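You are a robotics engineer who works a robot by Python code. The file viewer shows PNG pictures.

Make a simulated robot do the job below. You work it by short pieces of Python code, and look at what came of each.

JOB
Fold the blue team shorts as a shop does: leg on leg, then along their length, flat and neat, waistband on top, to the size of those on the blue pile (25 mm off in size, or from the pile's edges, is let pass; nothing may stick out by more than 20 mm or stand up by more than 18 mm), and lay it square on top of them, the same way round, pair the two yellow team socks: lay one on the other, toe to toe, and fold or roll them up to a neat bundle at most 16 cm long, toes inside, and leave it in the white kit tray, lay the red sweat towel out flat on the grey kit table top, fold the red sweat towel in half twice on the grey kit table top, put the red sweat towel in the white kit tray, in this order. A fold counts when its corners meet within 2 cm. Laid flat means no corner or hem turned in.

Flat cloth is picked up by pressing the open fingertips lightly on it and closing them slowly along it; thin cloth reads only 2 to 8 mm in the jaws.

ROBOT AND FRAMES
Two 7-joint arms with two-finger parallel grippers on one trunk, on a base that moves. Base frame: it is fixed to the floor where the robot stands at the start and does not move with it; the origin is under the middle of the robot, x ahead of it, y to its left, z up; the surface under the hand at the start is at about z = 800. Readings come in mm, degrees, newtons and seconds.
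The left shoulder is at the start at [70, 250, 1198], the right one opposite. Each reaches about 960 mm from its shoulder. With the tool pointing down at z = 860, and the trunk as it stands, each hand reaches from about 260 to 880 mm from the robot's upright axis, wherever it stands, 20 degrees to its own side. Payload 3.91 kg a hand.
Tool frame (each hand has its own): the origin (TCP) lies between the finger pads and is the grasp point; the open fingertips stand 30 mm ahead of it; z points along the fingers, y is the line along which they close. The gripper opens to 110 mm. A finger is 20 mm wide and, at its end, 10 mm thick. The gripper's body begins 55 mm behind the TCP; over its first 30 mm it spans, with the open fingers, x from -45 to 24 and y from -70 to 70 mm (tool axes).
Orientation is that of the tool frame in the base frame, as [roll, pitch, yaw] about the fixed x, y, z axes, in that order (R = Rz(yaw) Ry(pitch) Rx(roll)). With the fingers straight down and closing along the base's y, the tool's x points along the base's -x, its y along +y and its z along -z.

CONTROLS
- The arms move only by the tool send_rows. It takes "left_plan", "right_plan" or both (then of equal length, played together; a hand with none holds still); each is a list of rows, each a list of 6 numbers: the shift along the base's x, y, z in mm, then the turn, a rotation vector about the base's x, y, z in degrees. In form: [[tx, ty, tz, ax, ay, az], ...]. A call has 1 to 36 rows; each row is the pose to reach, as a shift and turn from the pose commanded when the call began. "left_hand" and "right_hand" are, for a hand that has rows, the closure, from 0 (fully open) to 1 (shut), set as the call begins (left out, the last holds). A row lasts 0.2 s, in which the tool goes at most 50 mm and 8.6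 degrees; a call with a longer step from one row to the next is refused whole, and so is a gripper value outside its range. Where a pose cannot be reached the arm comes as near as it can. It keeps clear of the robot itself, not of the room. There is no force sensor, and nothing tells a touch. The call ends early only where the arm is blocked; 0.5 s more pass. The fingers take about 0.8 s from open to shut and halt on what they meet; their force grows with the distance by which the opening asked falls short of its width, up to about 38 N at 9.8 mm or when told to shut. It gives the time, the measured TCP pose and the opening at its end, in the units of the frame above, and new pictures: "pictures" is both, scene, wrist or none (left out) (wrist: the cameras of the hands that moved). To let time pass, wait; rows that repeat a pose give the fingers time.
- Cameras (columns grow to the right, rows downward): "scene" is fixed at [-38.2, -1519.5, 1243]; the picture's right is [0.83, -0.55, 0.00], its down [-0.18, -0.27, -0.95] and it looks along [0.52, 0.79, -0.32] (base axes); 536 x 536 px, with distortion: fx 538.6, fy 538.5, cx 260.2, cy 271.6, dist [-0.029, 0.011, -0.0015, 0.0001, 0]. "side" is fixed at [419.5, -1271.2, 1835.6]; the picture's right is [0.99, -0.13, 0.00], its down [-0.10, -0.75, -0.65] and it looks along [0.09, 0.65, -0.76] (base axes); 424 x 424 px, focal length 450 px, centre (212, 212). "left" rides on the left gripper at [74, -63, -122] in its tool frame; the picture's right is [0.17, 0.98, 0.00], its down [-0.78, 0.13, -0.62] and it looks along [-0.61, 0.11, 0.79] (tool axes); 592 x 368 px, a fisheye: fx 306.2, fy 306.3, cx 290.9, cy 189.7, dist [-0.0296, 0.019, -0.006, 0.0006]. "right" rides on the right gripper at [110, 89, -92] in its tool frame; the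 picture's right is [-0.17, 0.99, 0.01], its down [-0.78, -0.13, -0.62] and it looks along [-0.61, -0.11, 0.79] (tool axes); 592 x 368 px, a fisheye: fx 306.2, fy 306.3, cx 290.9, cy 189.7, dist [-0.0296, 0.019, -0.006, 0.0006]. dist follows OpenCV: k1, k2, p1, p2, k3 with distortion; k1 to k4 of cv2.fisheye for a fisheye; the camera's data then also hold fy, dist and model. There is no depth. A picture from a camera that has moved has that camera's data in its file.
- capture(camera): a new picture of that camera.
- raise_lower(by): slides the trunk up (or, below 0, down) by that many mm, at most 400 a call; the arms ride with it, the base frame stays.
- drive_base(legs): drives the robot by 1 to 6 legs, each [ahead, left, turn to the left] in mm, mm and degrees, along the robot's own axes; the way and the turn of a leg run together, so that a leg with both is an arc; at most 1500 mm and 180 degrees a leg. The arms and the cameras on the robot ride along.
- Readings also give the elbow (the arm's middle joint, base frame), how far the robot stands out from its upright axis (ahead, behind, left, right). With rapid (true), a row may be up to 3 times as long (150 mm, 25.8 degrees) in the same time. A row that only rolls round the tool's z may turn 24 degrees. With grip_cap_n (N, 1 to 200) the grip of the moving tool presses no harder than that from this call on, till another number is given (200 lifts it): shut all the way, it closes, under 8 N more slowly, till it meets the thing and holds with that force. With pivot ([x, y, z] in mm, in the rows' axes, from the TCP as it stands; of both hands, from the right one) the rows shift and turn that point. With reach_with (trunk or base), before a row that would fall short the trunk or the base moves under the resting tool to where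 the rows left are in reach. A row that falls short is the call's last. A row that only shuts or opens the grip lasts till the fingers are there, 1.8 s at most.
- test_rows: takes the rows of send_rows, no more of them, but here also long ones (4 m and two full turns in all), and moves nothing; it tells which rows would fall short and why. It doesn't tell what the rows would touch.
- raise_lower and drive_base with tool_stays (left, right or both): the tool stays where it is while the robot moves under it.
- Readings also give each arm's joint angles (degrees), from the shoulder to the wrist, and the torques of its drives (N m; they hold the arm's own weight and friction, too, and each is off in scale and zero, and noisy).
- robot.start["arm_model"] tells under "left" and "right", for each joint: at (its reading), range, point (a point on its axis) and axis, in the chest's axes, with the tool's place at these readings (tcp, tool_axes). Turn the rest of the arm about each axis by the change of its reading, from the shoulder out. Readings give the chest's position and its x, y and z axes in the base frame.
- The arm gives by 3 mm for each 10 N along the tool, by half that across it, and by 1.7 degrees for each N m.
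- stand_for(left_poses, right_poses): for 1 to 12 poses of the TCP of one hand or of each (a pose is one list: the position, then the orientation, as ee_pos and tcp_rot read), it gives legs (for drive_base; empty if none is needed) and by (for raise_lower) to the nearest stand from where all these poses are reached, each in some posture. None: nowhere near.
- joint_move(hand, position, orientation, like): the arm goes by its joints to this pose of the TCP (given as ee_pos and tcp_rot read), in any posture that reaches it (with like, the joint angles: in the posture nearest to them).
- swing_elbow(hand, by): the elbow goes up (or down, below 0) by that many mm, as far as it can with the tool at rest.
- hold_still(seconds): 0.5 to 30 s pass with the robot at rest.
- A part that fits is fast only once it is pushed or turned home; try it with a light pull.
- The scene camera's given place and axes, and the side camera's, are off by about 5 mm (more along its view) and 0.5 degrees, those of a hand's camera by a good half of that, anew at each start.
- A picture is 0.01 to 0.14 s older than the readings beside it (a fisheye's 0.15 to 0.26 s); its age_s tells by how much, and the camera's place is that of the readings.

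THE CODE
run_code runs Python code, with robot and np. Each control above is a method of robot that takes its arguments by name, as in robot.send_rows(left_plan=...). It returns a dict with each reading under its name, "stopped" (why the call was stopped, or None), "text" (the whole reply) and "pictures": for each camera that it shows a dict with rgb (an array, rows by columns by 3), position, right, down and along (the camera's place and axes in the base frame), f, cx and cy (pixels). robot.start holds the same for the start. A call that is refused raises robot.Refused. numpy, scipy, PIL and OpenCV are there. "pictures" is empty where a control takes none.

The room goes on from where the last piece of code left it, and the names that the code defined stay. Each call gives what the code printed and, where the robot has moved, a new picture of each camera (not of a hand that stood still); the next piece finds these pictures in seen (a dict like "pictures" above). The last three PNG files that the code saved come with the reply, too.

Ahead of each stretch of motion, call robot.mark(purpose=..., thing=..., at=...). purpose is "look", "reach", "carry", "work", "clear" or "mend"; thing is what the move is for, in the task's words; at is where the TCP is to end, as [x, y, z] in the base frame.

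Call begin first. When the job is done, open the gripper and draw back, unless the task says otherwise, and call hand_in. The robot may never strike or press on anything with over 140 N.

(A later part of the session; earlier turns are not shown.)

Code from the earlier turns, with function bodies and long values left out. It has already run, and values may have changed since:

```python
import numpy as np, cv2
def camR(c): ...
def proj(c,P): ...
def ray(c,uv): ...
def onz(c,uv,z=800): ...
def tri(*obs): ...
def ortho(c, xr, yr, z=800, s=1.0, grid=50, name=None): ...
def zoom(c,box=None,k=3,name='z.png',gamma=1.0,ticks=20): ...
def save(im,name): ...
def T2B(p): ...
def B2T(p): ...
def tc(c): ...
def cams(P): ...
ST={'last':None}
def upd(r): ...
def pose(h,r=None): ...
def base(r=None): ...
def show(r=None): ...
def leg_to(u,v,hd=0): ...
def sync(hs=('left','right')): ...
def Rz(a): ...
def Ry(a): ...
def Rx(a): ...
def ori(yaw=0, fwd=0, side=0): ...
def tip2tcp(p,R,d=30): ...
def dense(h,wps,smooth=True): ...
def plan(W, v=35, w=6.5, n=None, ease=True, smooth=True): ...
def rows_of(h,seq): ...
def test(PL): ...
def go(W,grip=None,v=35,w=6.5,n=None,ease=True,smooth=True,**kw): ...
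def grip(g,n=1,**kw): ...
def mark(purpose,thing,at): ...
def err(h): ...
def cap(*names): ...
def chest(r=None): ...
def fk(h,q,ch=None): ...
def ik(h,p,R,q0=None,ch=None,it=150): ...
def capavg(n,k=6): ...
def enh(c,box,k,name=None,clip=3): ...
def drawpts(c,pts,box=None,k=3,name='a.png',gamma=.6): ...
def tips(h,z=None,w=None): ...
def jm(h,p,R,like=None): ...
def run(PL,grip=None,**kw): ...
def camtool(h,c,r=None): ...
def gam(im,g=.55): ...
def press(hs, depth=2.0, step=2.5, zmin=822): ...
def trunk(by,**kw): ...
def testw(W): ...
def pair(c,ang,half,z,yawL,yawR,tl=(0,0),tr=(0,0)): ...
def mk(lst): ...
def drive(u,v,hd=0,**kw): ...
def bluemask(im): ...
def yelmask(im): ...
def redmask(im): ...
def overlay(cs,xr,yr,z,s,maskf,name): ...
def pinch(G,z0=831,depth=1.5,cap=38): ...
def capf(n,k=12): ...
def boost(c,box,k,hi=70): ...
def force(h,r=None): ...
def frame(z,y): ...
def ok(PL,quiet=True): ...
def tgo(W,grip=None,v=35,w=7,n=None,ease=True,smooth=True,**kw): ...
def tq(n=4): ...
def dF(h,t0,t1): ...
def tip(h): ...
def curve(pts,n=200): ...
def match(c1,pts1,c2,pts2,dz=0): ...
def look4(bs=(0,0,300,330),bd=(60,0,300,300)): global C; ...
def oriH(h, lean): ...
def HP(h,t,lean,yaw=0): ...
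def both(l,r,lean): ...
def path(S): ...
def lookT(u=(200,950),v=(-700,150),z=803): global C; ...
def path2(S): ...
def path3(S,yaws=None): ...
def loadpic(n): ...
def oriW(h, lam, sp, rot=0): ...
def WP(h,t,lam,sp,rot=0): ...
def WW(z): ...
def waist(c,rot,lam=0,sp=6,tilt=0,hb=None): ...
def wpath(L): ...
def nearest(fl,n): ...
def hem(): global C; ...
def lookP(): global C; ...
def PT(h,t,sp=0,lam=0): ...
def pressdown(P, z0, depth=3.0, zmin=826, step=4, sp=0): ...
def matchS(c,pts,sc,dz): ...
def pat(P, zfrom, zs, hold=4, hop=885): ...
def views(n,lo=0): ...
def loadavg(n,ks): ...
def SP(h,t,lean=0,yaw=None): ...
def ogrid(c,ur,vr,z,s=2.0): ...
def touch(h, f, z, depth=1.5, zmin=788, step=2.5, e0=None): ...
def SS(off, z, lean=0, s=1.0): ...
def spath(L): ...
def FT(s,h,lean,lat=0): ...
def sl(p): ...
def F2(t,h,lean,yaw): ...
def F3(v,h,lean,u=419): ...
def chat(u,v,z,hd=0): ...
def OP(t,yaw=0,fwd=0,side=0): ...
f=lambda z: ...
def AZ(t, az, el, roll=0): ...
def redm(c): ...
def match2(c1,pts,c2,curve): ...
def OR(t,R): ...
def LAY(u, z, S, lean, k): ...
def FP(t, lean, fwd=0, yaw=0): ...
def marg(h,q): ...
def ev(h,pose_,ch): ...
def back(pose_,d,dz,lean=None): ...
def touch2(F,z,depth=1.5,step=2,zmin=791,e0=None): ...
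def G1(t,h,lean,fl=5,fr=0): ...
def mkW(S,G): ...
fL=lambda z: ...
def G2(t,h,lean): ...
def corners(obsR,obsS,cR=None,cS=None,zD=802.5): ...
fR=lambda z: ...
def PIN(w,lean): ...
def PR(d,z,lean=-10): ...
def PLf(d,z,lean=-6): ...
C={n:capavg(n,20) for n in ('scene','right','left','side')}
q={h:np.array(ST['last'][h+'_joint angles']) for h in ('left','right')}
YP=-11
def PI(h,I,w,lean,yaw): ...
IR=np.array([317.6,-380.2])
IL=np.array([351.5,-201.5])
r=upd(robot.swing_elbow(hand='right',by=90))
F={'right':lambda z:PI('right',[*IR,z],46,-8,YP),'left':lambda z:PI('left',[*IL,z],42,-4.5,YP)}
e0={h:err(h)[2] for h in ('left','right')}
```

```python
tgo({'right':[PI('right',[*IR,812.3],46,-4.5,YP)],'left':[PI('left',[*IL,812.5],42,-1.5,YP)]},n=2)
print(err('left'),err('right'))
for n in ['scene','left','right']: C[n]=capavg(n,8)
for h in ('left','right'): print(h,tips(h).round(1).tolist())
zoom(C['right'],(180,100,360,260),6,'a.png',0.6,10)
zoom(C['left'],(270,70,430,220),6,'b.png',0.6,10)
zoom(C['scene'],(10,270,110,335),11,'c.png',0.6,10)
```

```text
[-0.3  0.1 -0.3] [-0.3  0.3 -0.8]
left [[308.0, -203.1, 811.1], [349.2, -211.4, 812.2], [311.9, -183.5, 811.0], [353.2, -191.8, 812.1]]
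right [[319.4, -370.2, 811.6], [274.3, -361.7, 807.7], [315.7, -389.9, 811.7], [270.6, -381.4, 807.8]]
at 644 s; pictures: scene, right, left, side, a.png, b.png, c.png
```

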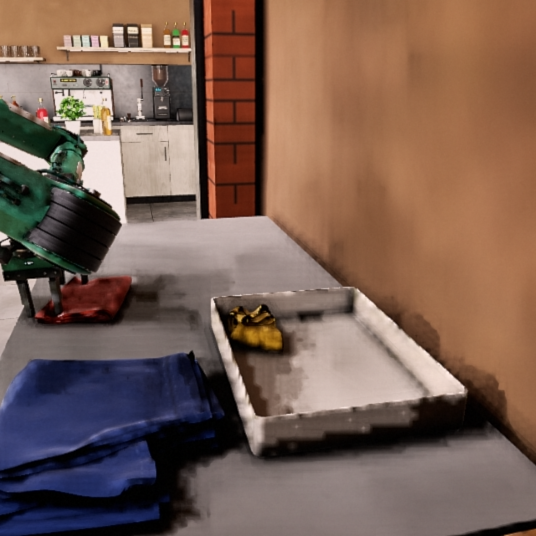

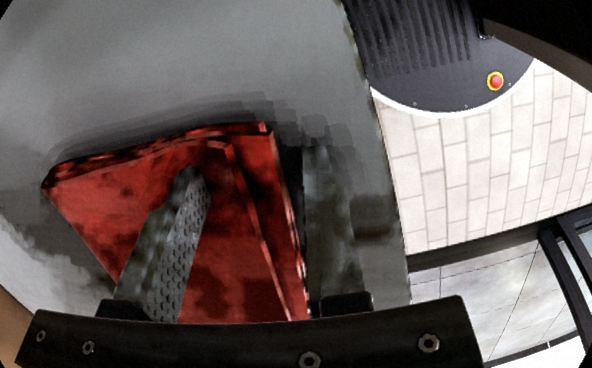

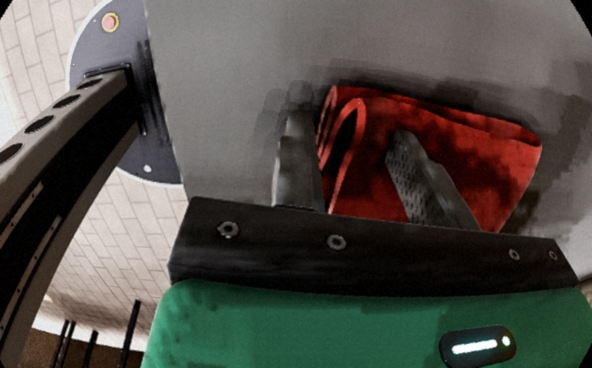

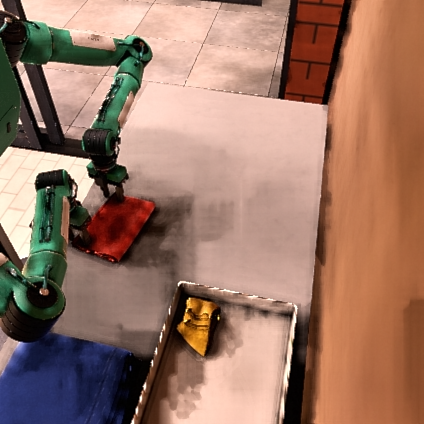

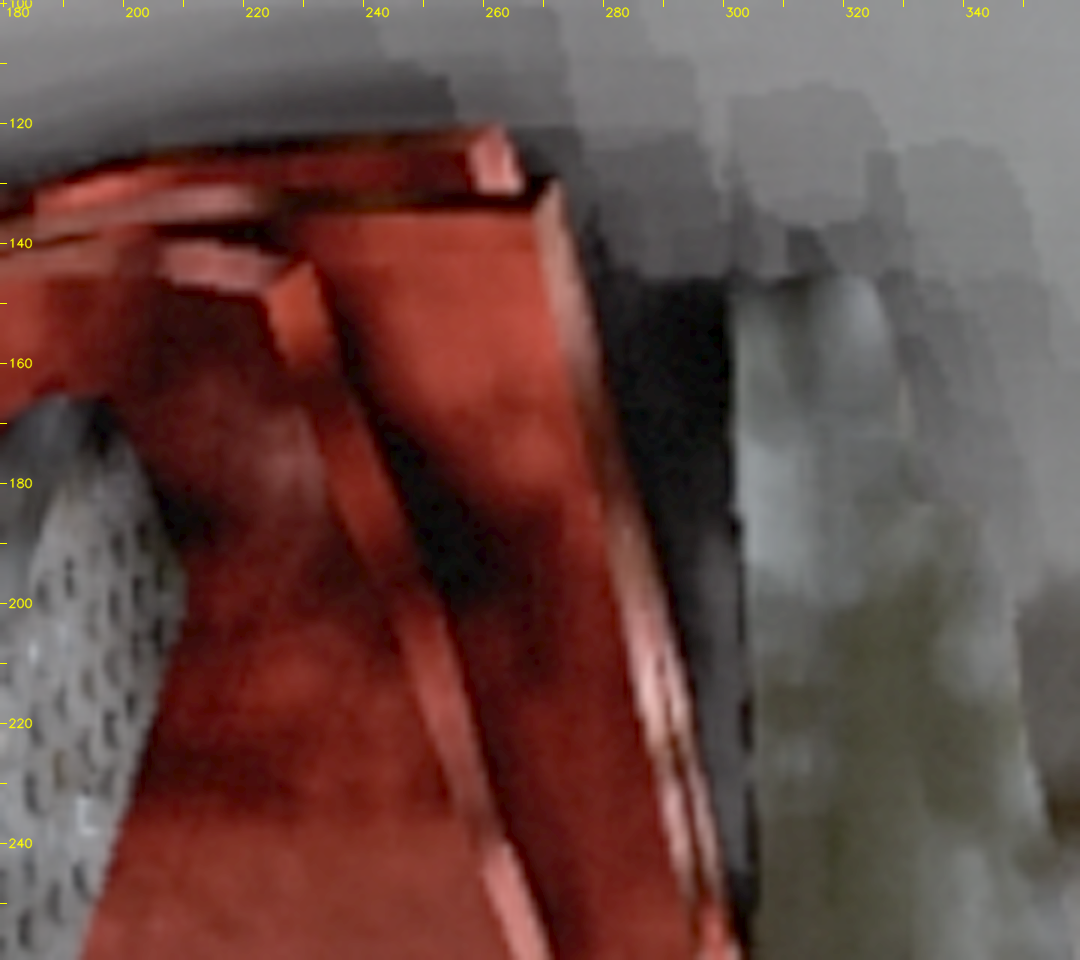

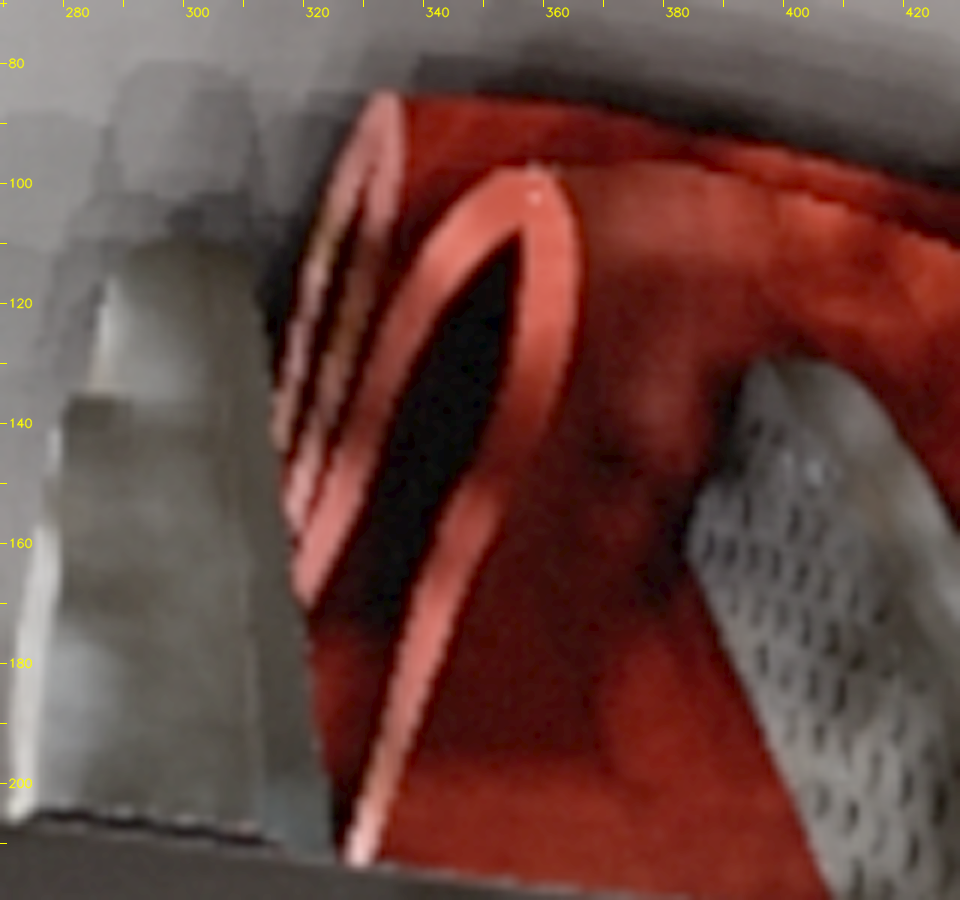

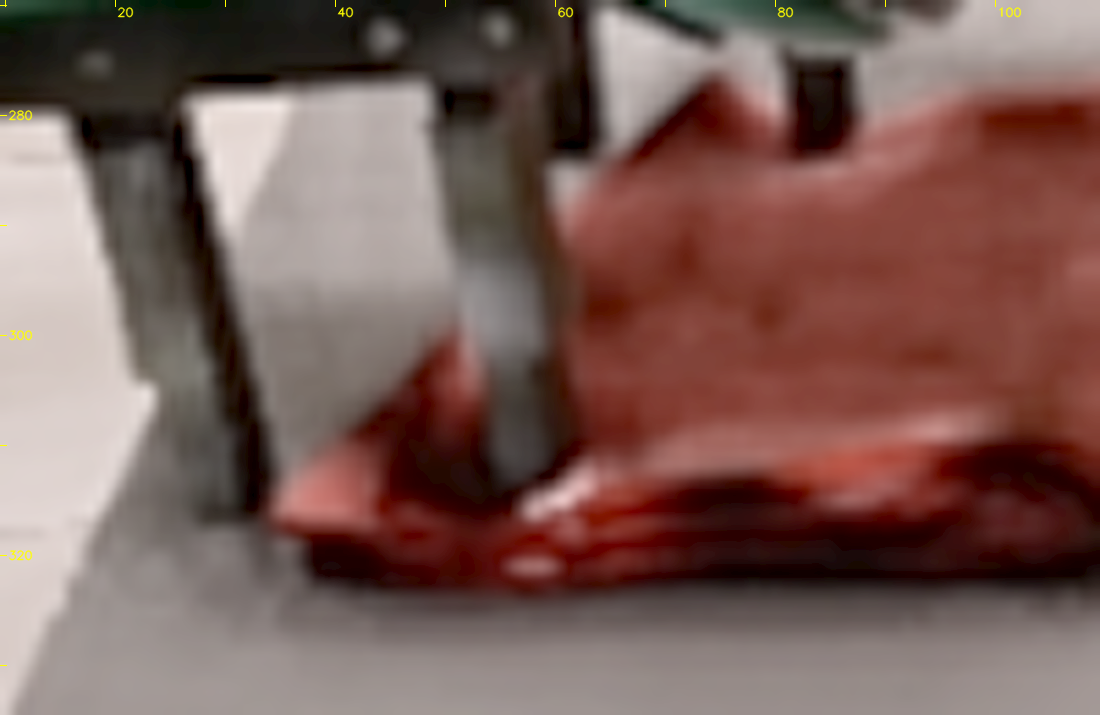

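```python
mark('mend','red sweat towel',[312,-379,842])
def cstep(wr,wl,zr=812.3,zl=812.5,lr=-4.5,ll=-1.5):
    run({'right':[PI('right',[*IR,zr],wr,lr,YP)],'left':[PI('left',[*IL,zl],wl,ll,YP)]},grip={'right':wr,'left':wl})
for wr,wl in ((38,35),(30,28)): cstep(wr,wl)
print(err('left'),err('right')); show()
def look3(k=6):
    for n in ['scene','left','right']: C[n]=capavg(n,k)
look3()
zoom(C['right'],(180,100,360,260),5,'a.png',0.6,10)
zoom(C['left'],(270,70,430,220),5,'b.png',0.6,10)
zoom(C['scene'],(10,270,110,335),10,'c.png',0.6,10)
```

```text
[-0.5  0.2  0.1] [-0.2  0.4 -0.6]
t 646.0 stopped None base [ -11.6 -356.4    0.2] chest z 1250.2
  left p [ 336.5 -198.5  842.2] z [0.03, -0.01, -1.0] y [0.98, -0.2, 0.03] w 28.1 q [54.0, 46.0, -94.0, 131.0, 50.0, -84.0, -14.0] elb [298.0, 168.0, 1081.0]
  right p [ 300.4 -376.5  840.4] z [0.08, -0.02, -1.0] y [-0.98, 0.18, -0.08] w 30.0 q [63.0, 19.0, -107.0, 126.0, 50.0, -88.0, 32.0] elb [403.0, -721.0, 1072.0]
at 646 s; pictures: scene, right, left, side, a.png, b.png, c.png
```

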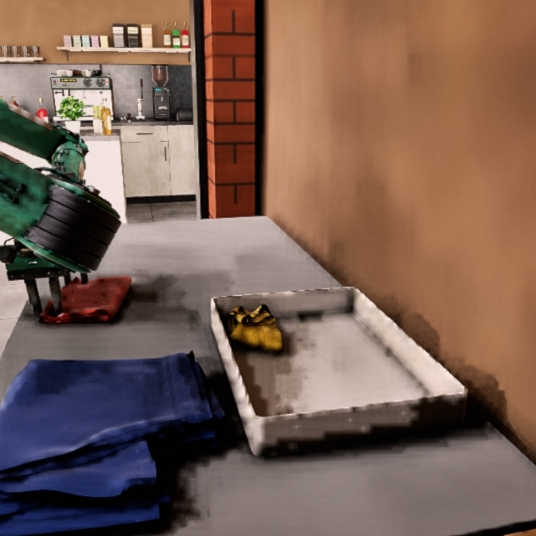

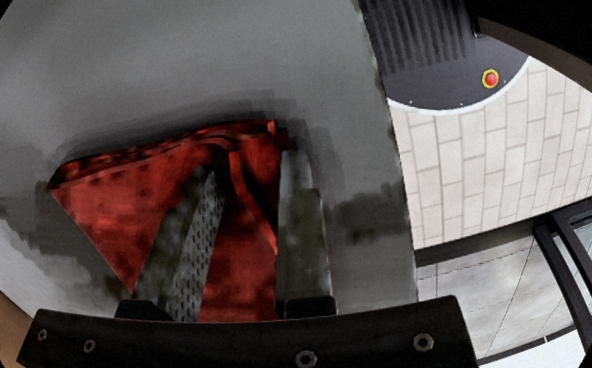

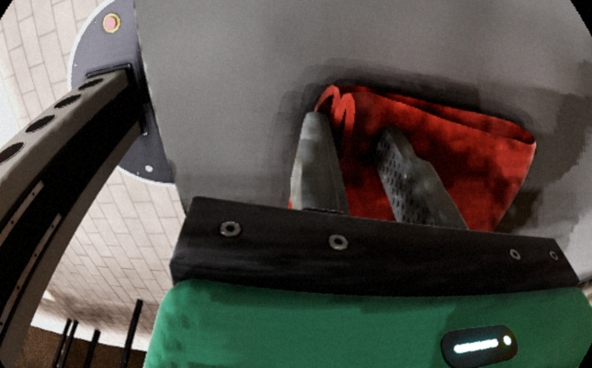

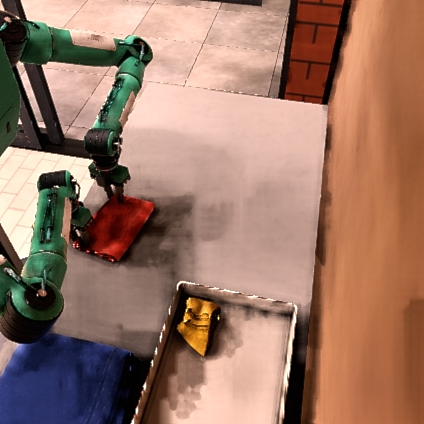

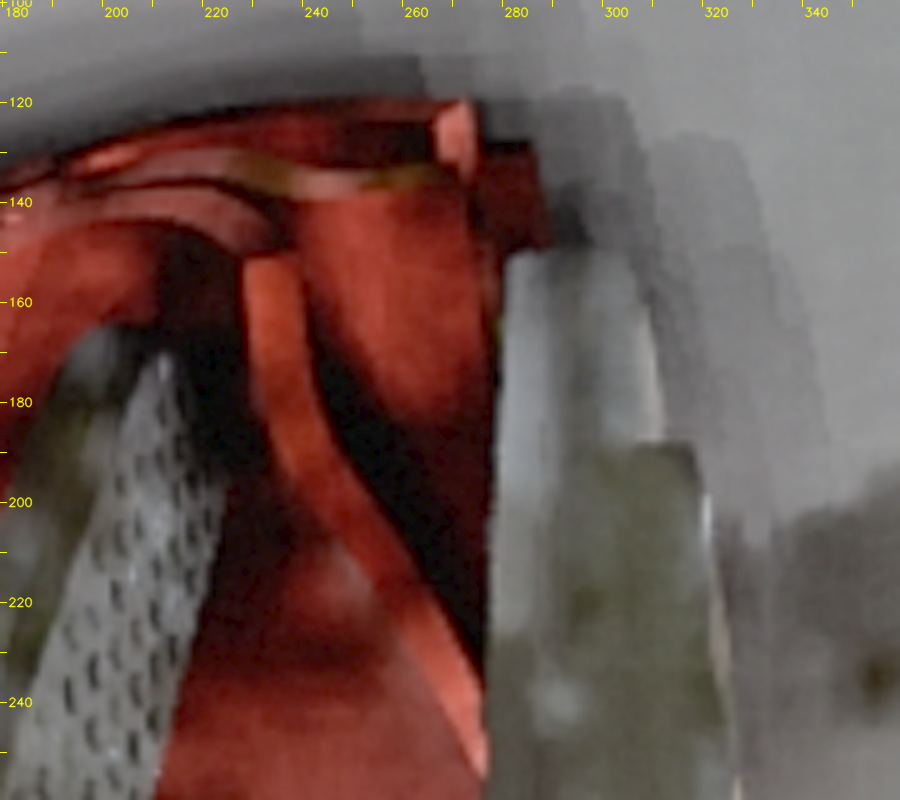

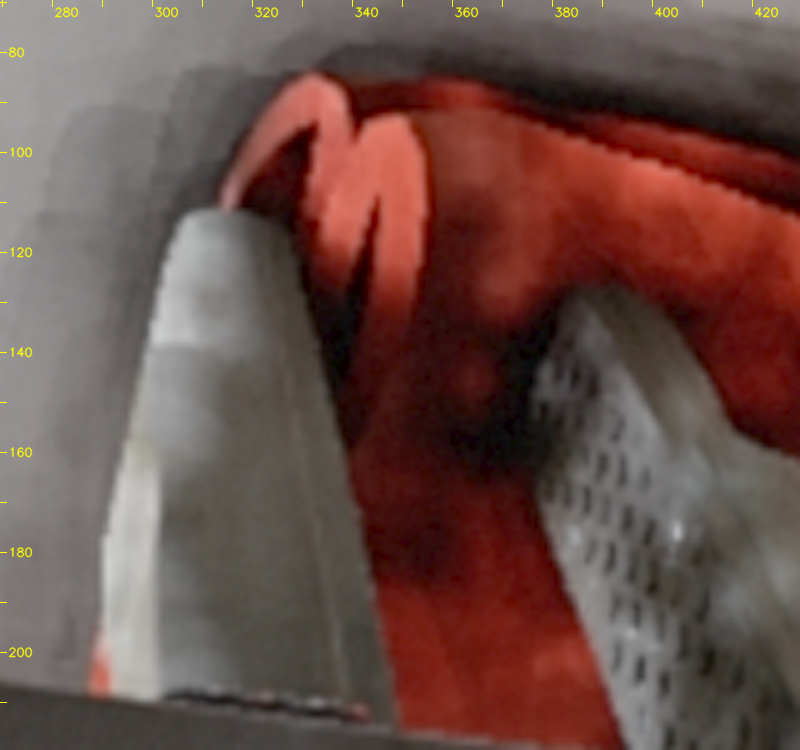

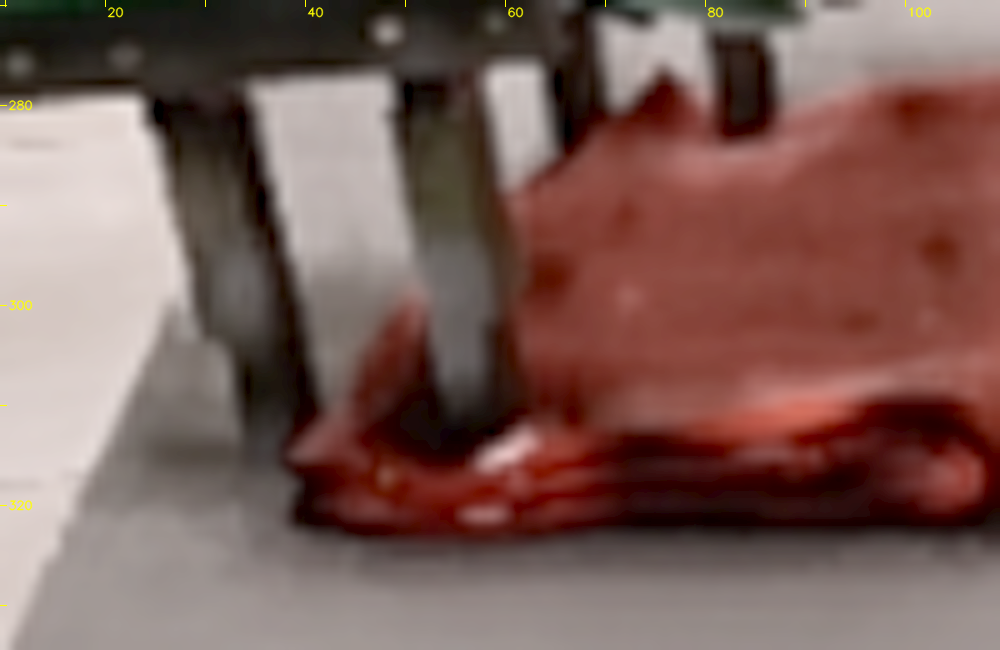

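```python
cstep(42,39,812.5,812.7,-2,2)
for wr,wl in ((35,33),(28,26)): cstep(wr,wl,812.8,813,-1,4)
print(err('left'),err('right'))
for h in ('left','right'): print(h,tips(h).round(1).tolist())
look3()
zoom(C['right'],(180,100,360,260),5,'a.png',0.6,10)
zoom(C['left'],(270,70,430,220),5,'b.png',0.6,10)
zoom(C['scene'],(10,270,110,335),10,'c.png',0.6,10)
```

```text
[-0.3  0.3  0.2] [ 0.   0.4 -0.1]
left [[324.3, -206.2, 815.0], [348.8, -211.1, 813.3], [328.3, -186.6, 814.9], [352.7, -191.5, 813.2]]
right [[319.7, -370.3, 812.6], [291.7, -364.9, 812.2], [315.9, -390.0, 812.8], [287.9, -384.5, 812.4]]
at 648 s; pictures: scene, right, left, side, a.png, b.png, c.png
```

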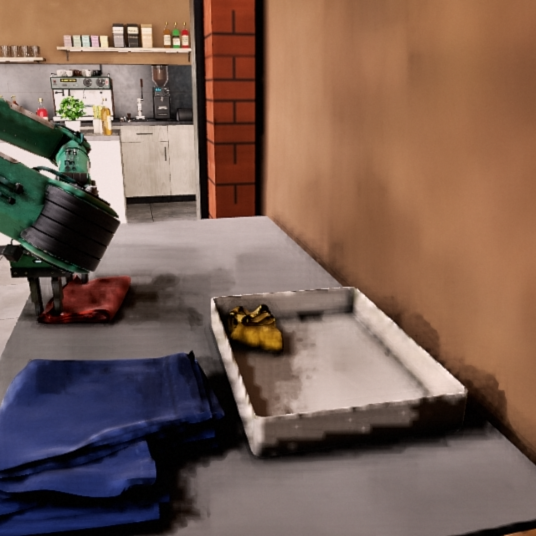

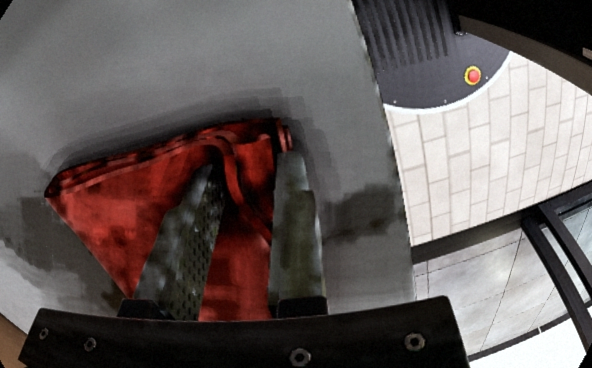

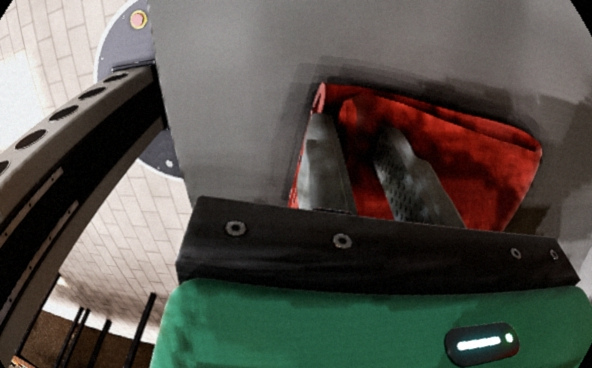

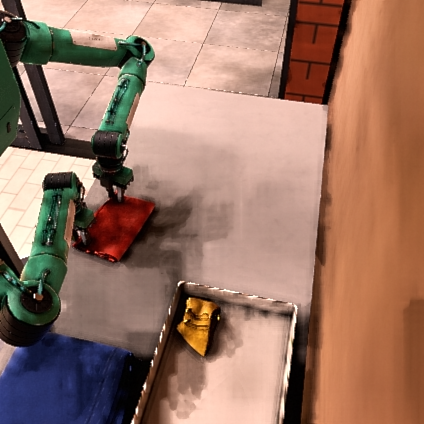

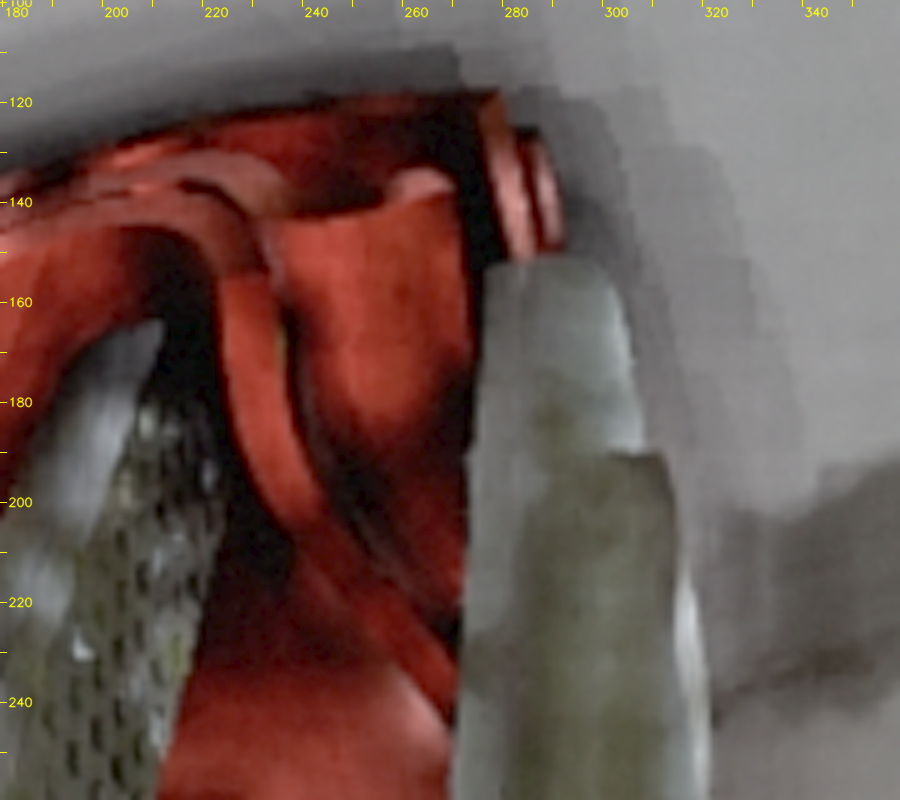

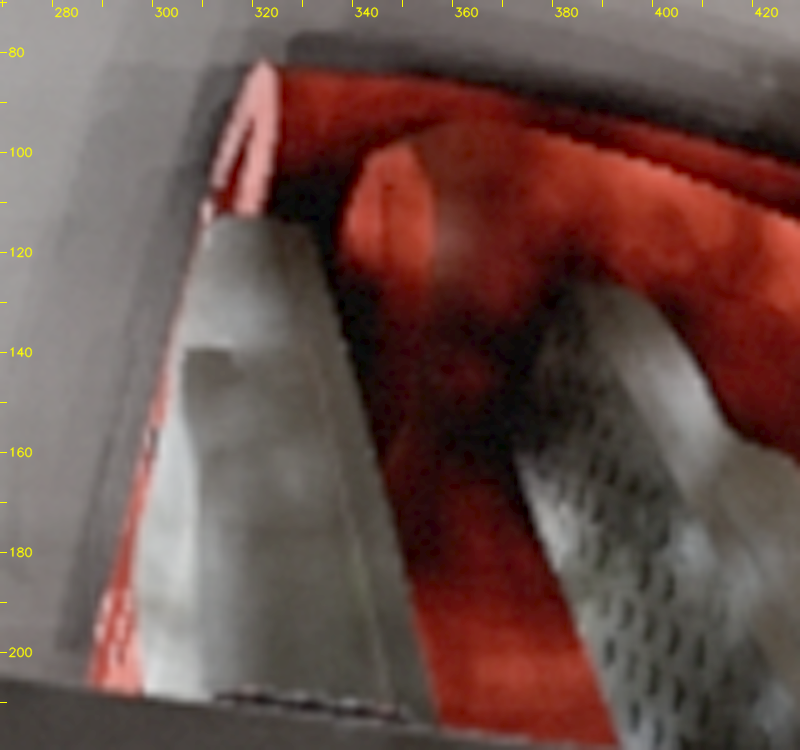

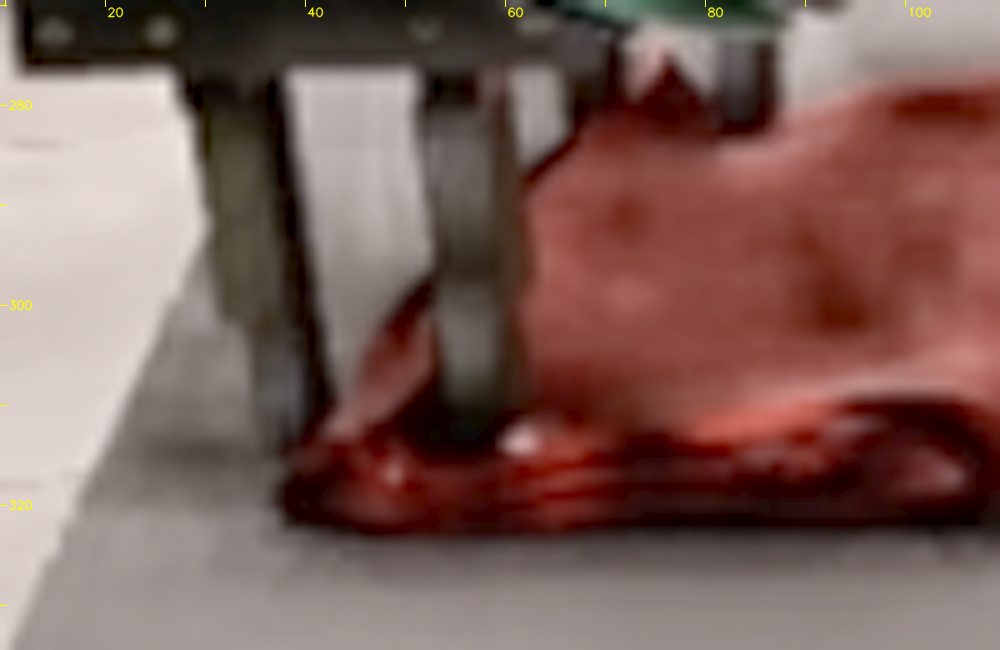

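```python
for wr,wl in ((21,19),(14,12)): cstep(wr,wl,812.6,813.2,-1,4)
print(err('left'),err('right')); show()
look3()
zoom(C['right'],(180,100,360,260),5,'a.png',0.6,10)
zoom(C['left'],(270,70,430,220),5,'b.png',0.6,10)
zoom(C['scene'],(10,270,110,335),10,'c.png',0.6,10)
```

```text
[-0.2 -0.3 -0.2] [-0.   0.3 -0.3]
t 650.0 stopped None base [ -11.6 -356.4    0.2] chest z 1250.2
  left p [ 347.4 -201.1  843.3] z [-0.07, 0.01, -1.0] y [0.98, -0.2, -0.07] w 12.1 q [56.0, 45.0, -92.0, 127.0, 58.0, -85.0, -17.0] elb [309.0, 160.0, 1083.0]
  right p [ 310.2 -378.5  842.2] z [0.02, -0.01, -1.0] y [-0.98, 0.19, -0.02] w 12.5 q [64.0, 21.0, -105.0, 124.0, 55.0, -86.0, 29.0] elb [401.0, -733.0, 1076.0]
at 650 s; pictures: scene, right, left, side, a.png, b.png, c.png
```

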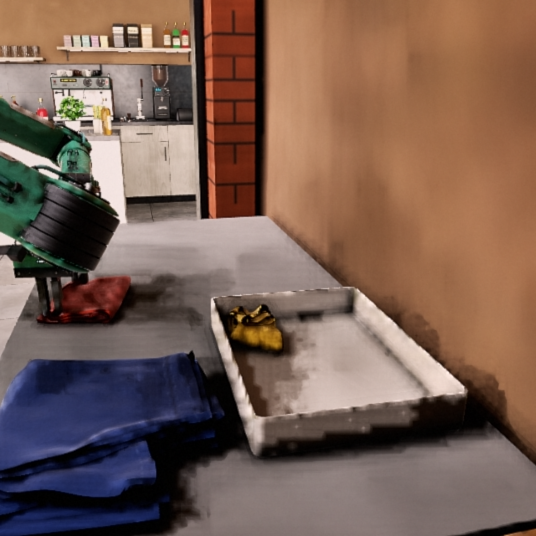

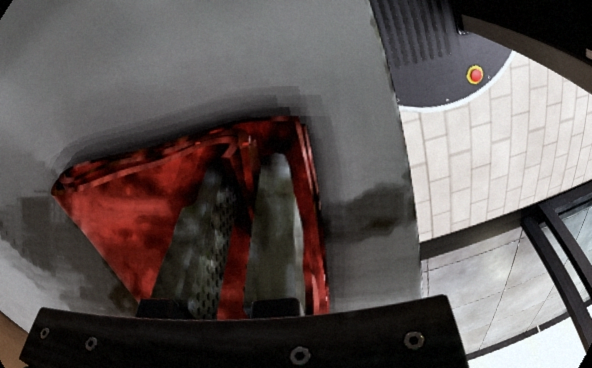

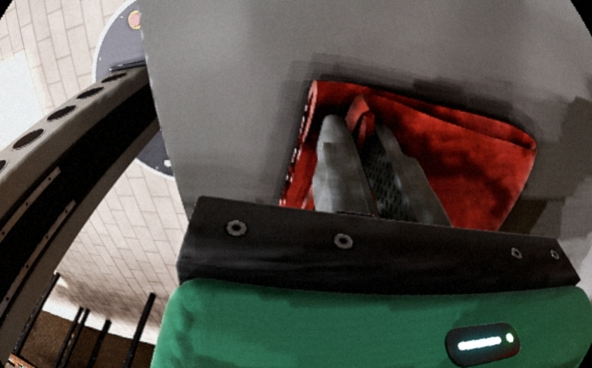

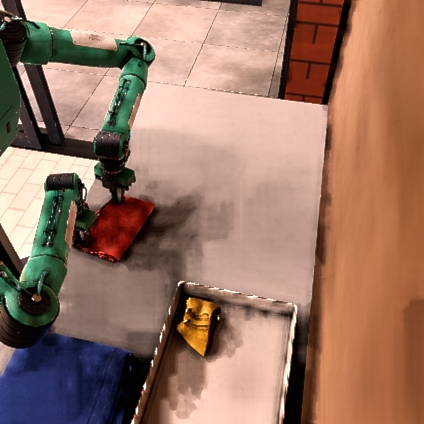

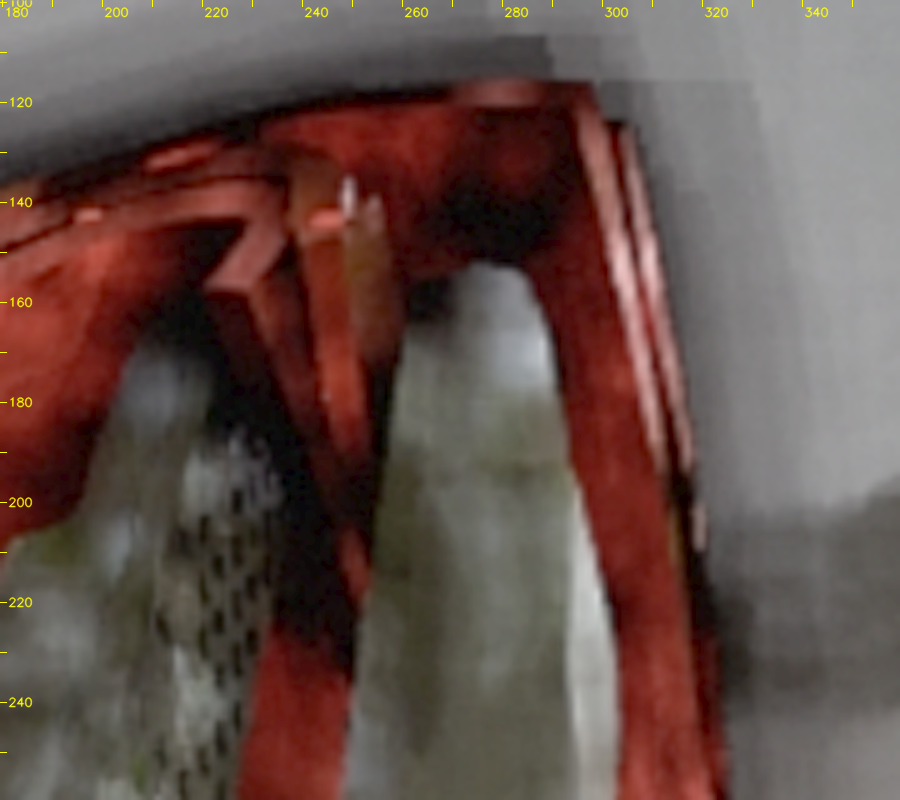

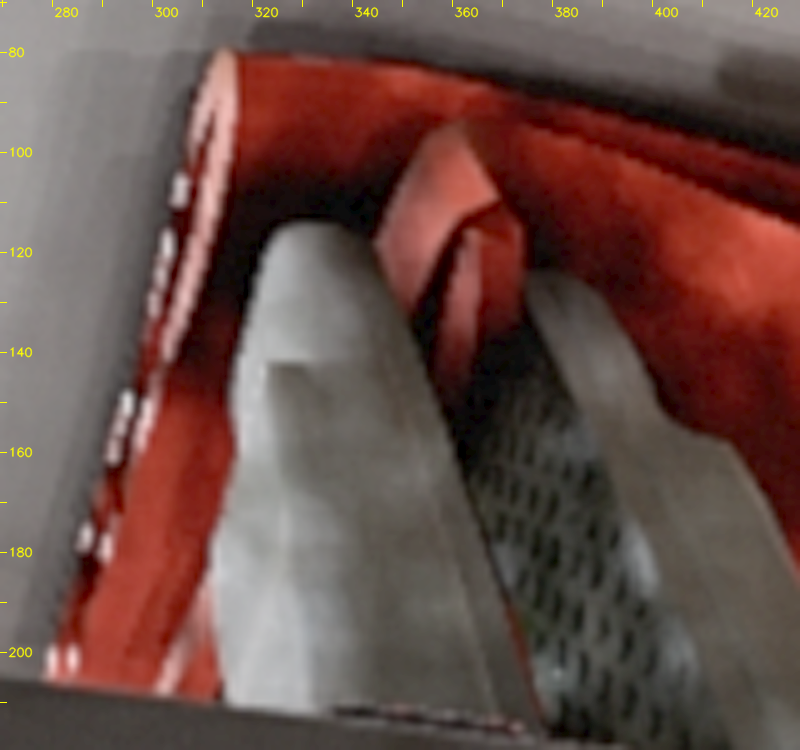

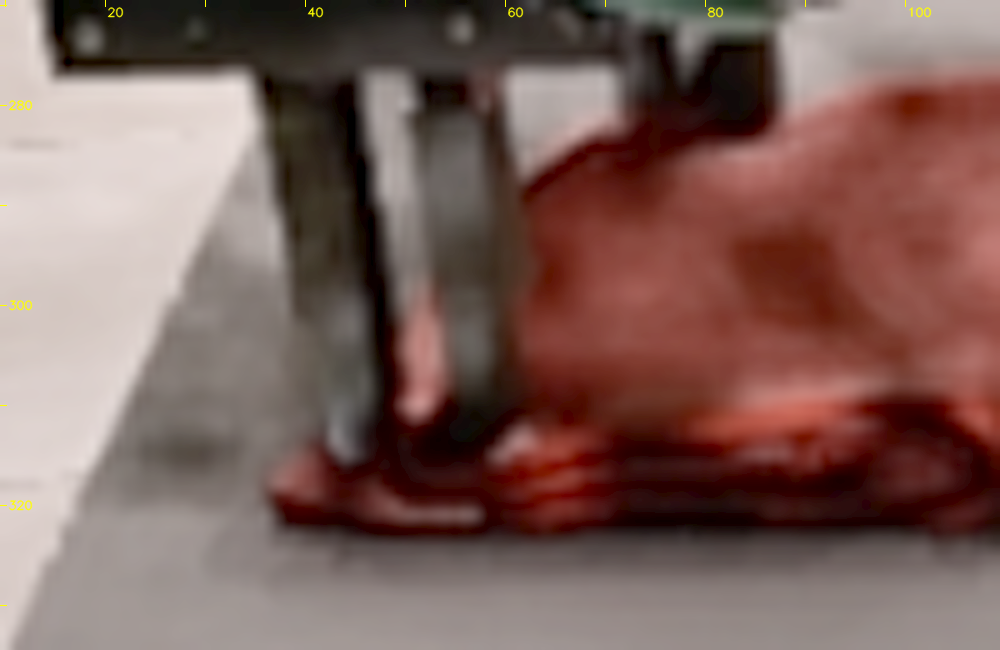

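```python
run({'right':[PI('right',[*IR,813],9,-1,YP)]*2,'left':[PI('left',[*IL,813.6],7,4,YP)]*2},grip={'right':0,'left':0},grip_cap_n=14)
show()
tR0=tip('right').copy(); tL0=tip('left').copy(); print(tR0,tL0)
YU=-9; dU=np.array([np.cos(np.radians(YU)),np.sin(np.radians(YU)),0])
def GU(s,z,lean,yaw=YU,dv=0,sl=0):
    a=tL0+dU*(s+sl)+[0,dv,0]; b=tR0+dU*s+[0,dv,0]; a[2]=z; b[2]=z
    return SP('left',a,lean,yaw),SP('right',b,lean,yaw)
mark('mend','red sweat towel',list(tip('right')+dU*100+[0,0,120]))
tgo(mkW([(6,828,0,-11),(45,866,0,-10),(95,905,0)],GU),v=22)
show()
look3(4)
zoom(C['right'],(100,40,420,320),3,'a.png',0.6,20)
zoom(C['left'],(200,40,520,320),3,'b.png',0.6,20)
zoom(C['scene'],(10,220,190,340),6,'c.png',0.6,10)
```

```text
t 650.6 stopped None base [ -11.6 -356.4    0.2] chest z 1250.2
  left p [ 349.3 -201.3  844.5] z [-0.07, 0.01, -1.0] y [0.98, -0.2, -0.07] w 6.6 q [56.0, 45.0, -92.0, 127.0, 59.0, -85.0, -17.0] elb [310.0, 160.0, 1084.0]
  right p [ 312.  -379.4  842.6] z [0.02, -0.0, -1.0] y [-0.98, 0.19, -0.02] w 8.6 q [64.0, 21.0, -105.0, 124.0, 55.0, -86.0, 28.0] elb [402.0, -734.0, 1077.0]
[ 313.2 -379.3  812.9] [ 348.1 -200.8  813.8]
t 652.8 stopped None base [ -11.6 -356.4    0.2] chest z 1251.3
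  left p [ 441.8 -216.1  934. ] z [-0.0, 0.0, -1.0] y [0.99, -0.16, -0.01] w 5.9 q [66.0, 42.0, -84.0, 122.0, 70.0, -91.0, -20.0] elb [349.0, 143.0, 1127.0]
  right p [ 407.1 -394.3  934. ] z [-0.0, -0.01, -1.0] y [-0.99, 0.15, -0.0] w 6.6 q [74.0, 26.0, -95.0, 120.0, 72.0, -87.0, 14.0] elb [419.0, -763.0, 1152.0]
at 653 s; pictures: scene, right, left, side, a.png, b.png, c.png
```

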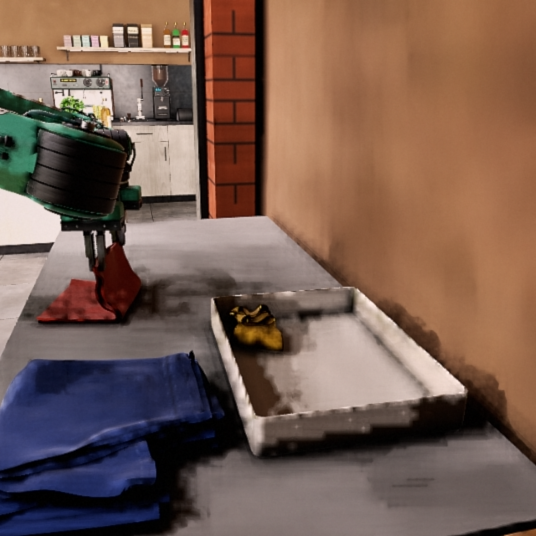

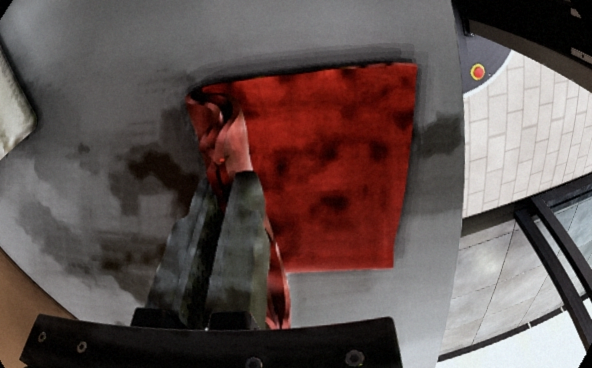

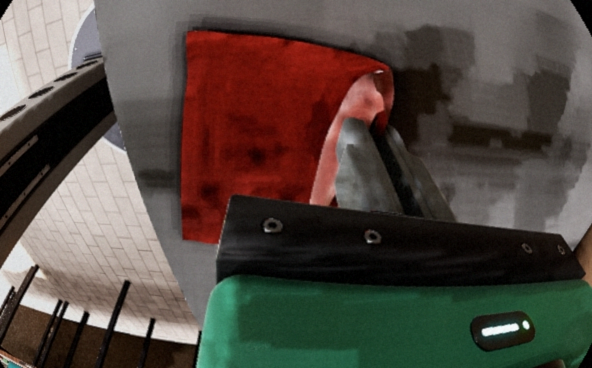

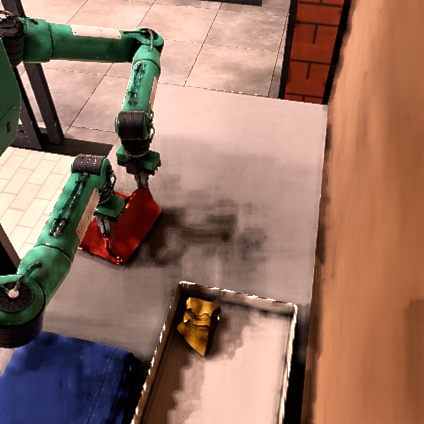

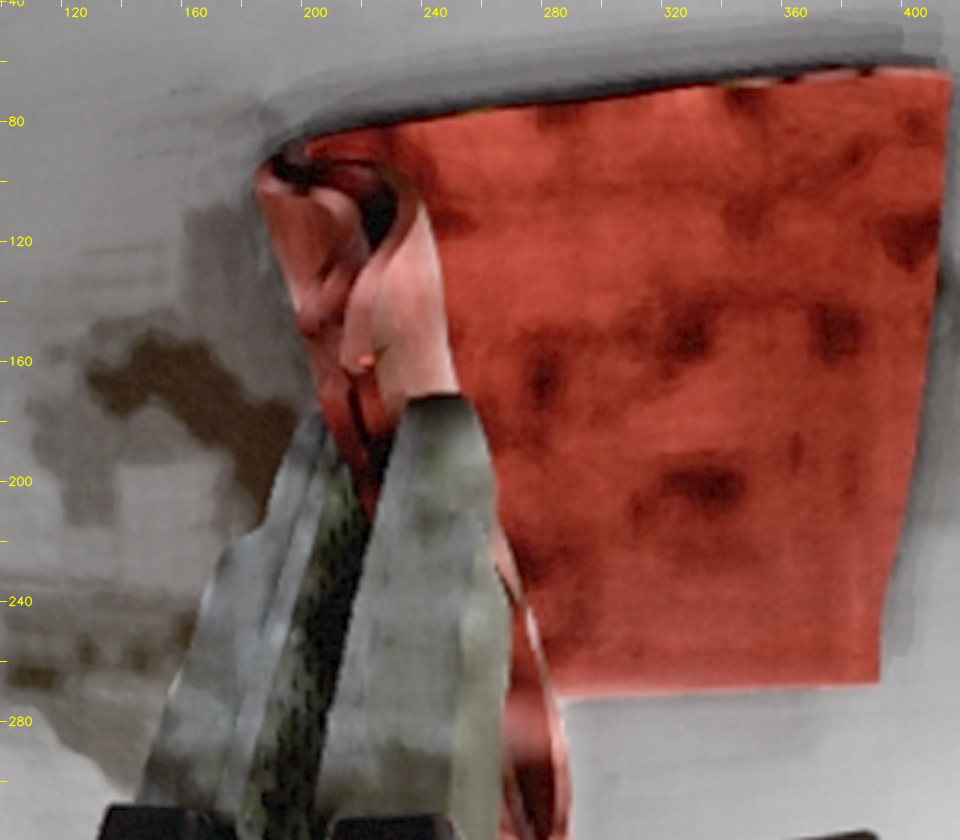

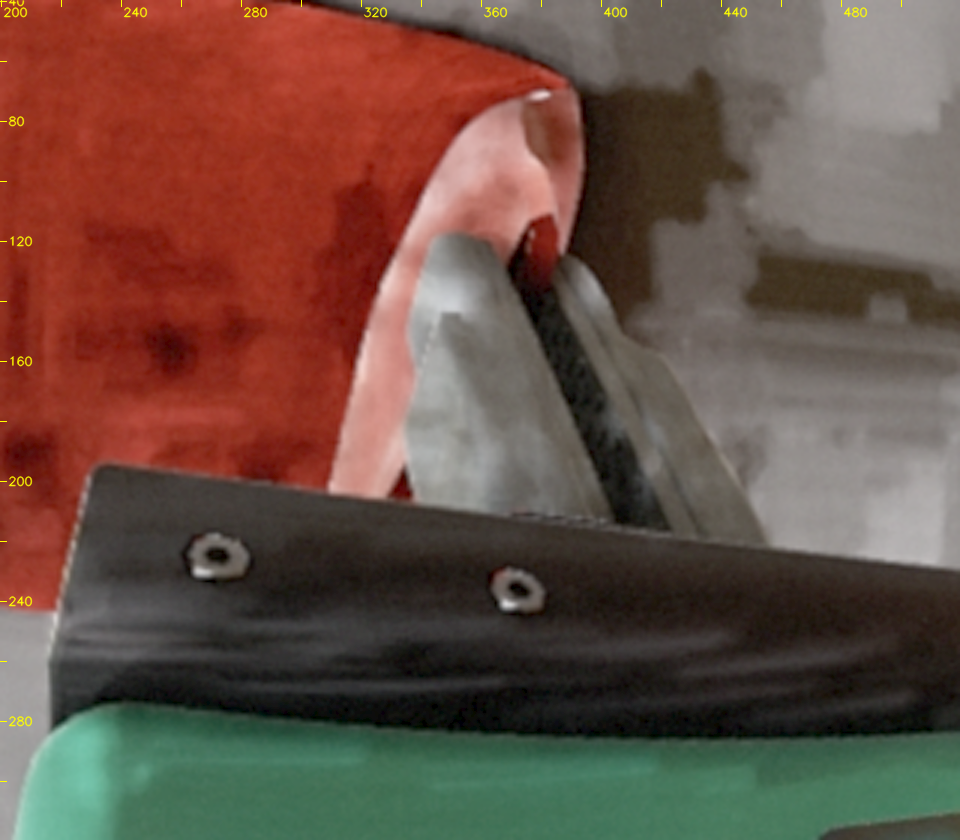

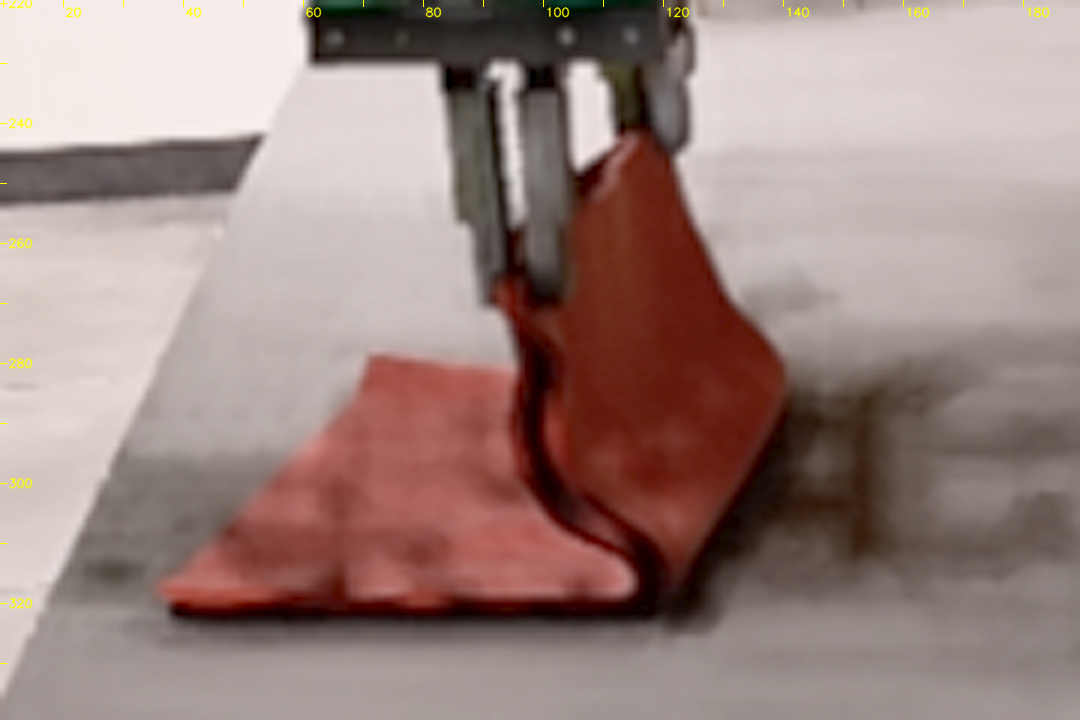

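```python
look3(12); C['side']=capavg('side',8)
zoom(C['right'],(170,70,290,230),7,'a.png',0.6,10)
zoom(C['scene'],(70,245,140,330),12,'b.png',0.55,10)
zoom(C['side'],(70,180,180,280),9,'c.png',0.7,10)
```

```text
at 653 s; pictures: a.png, b.png, c.png
```

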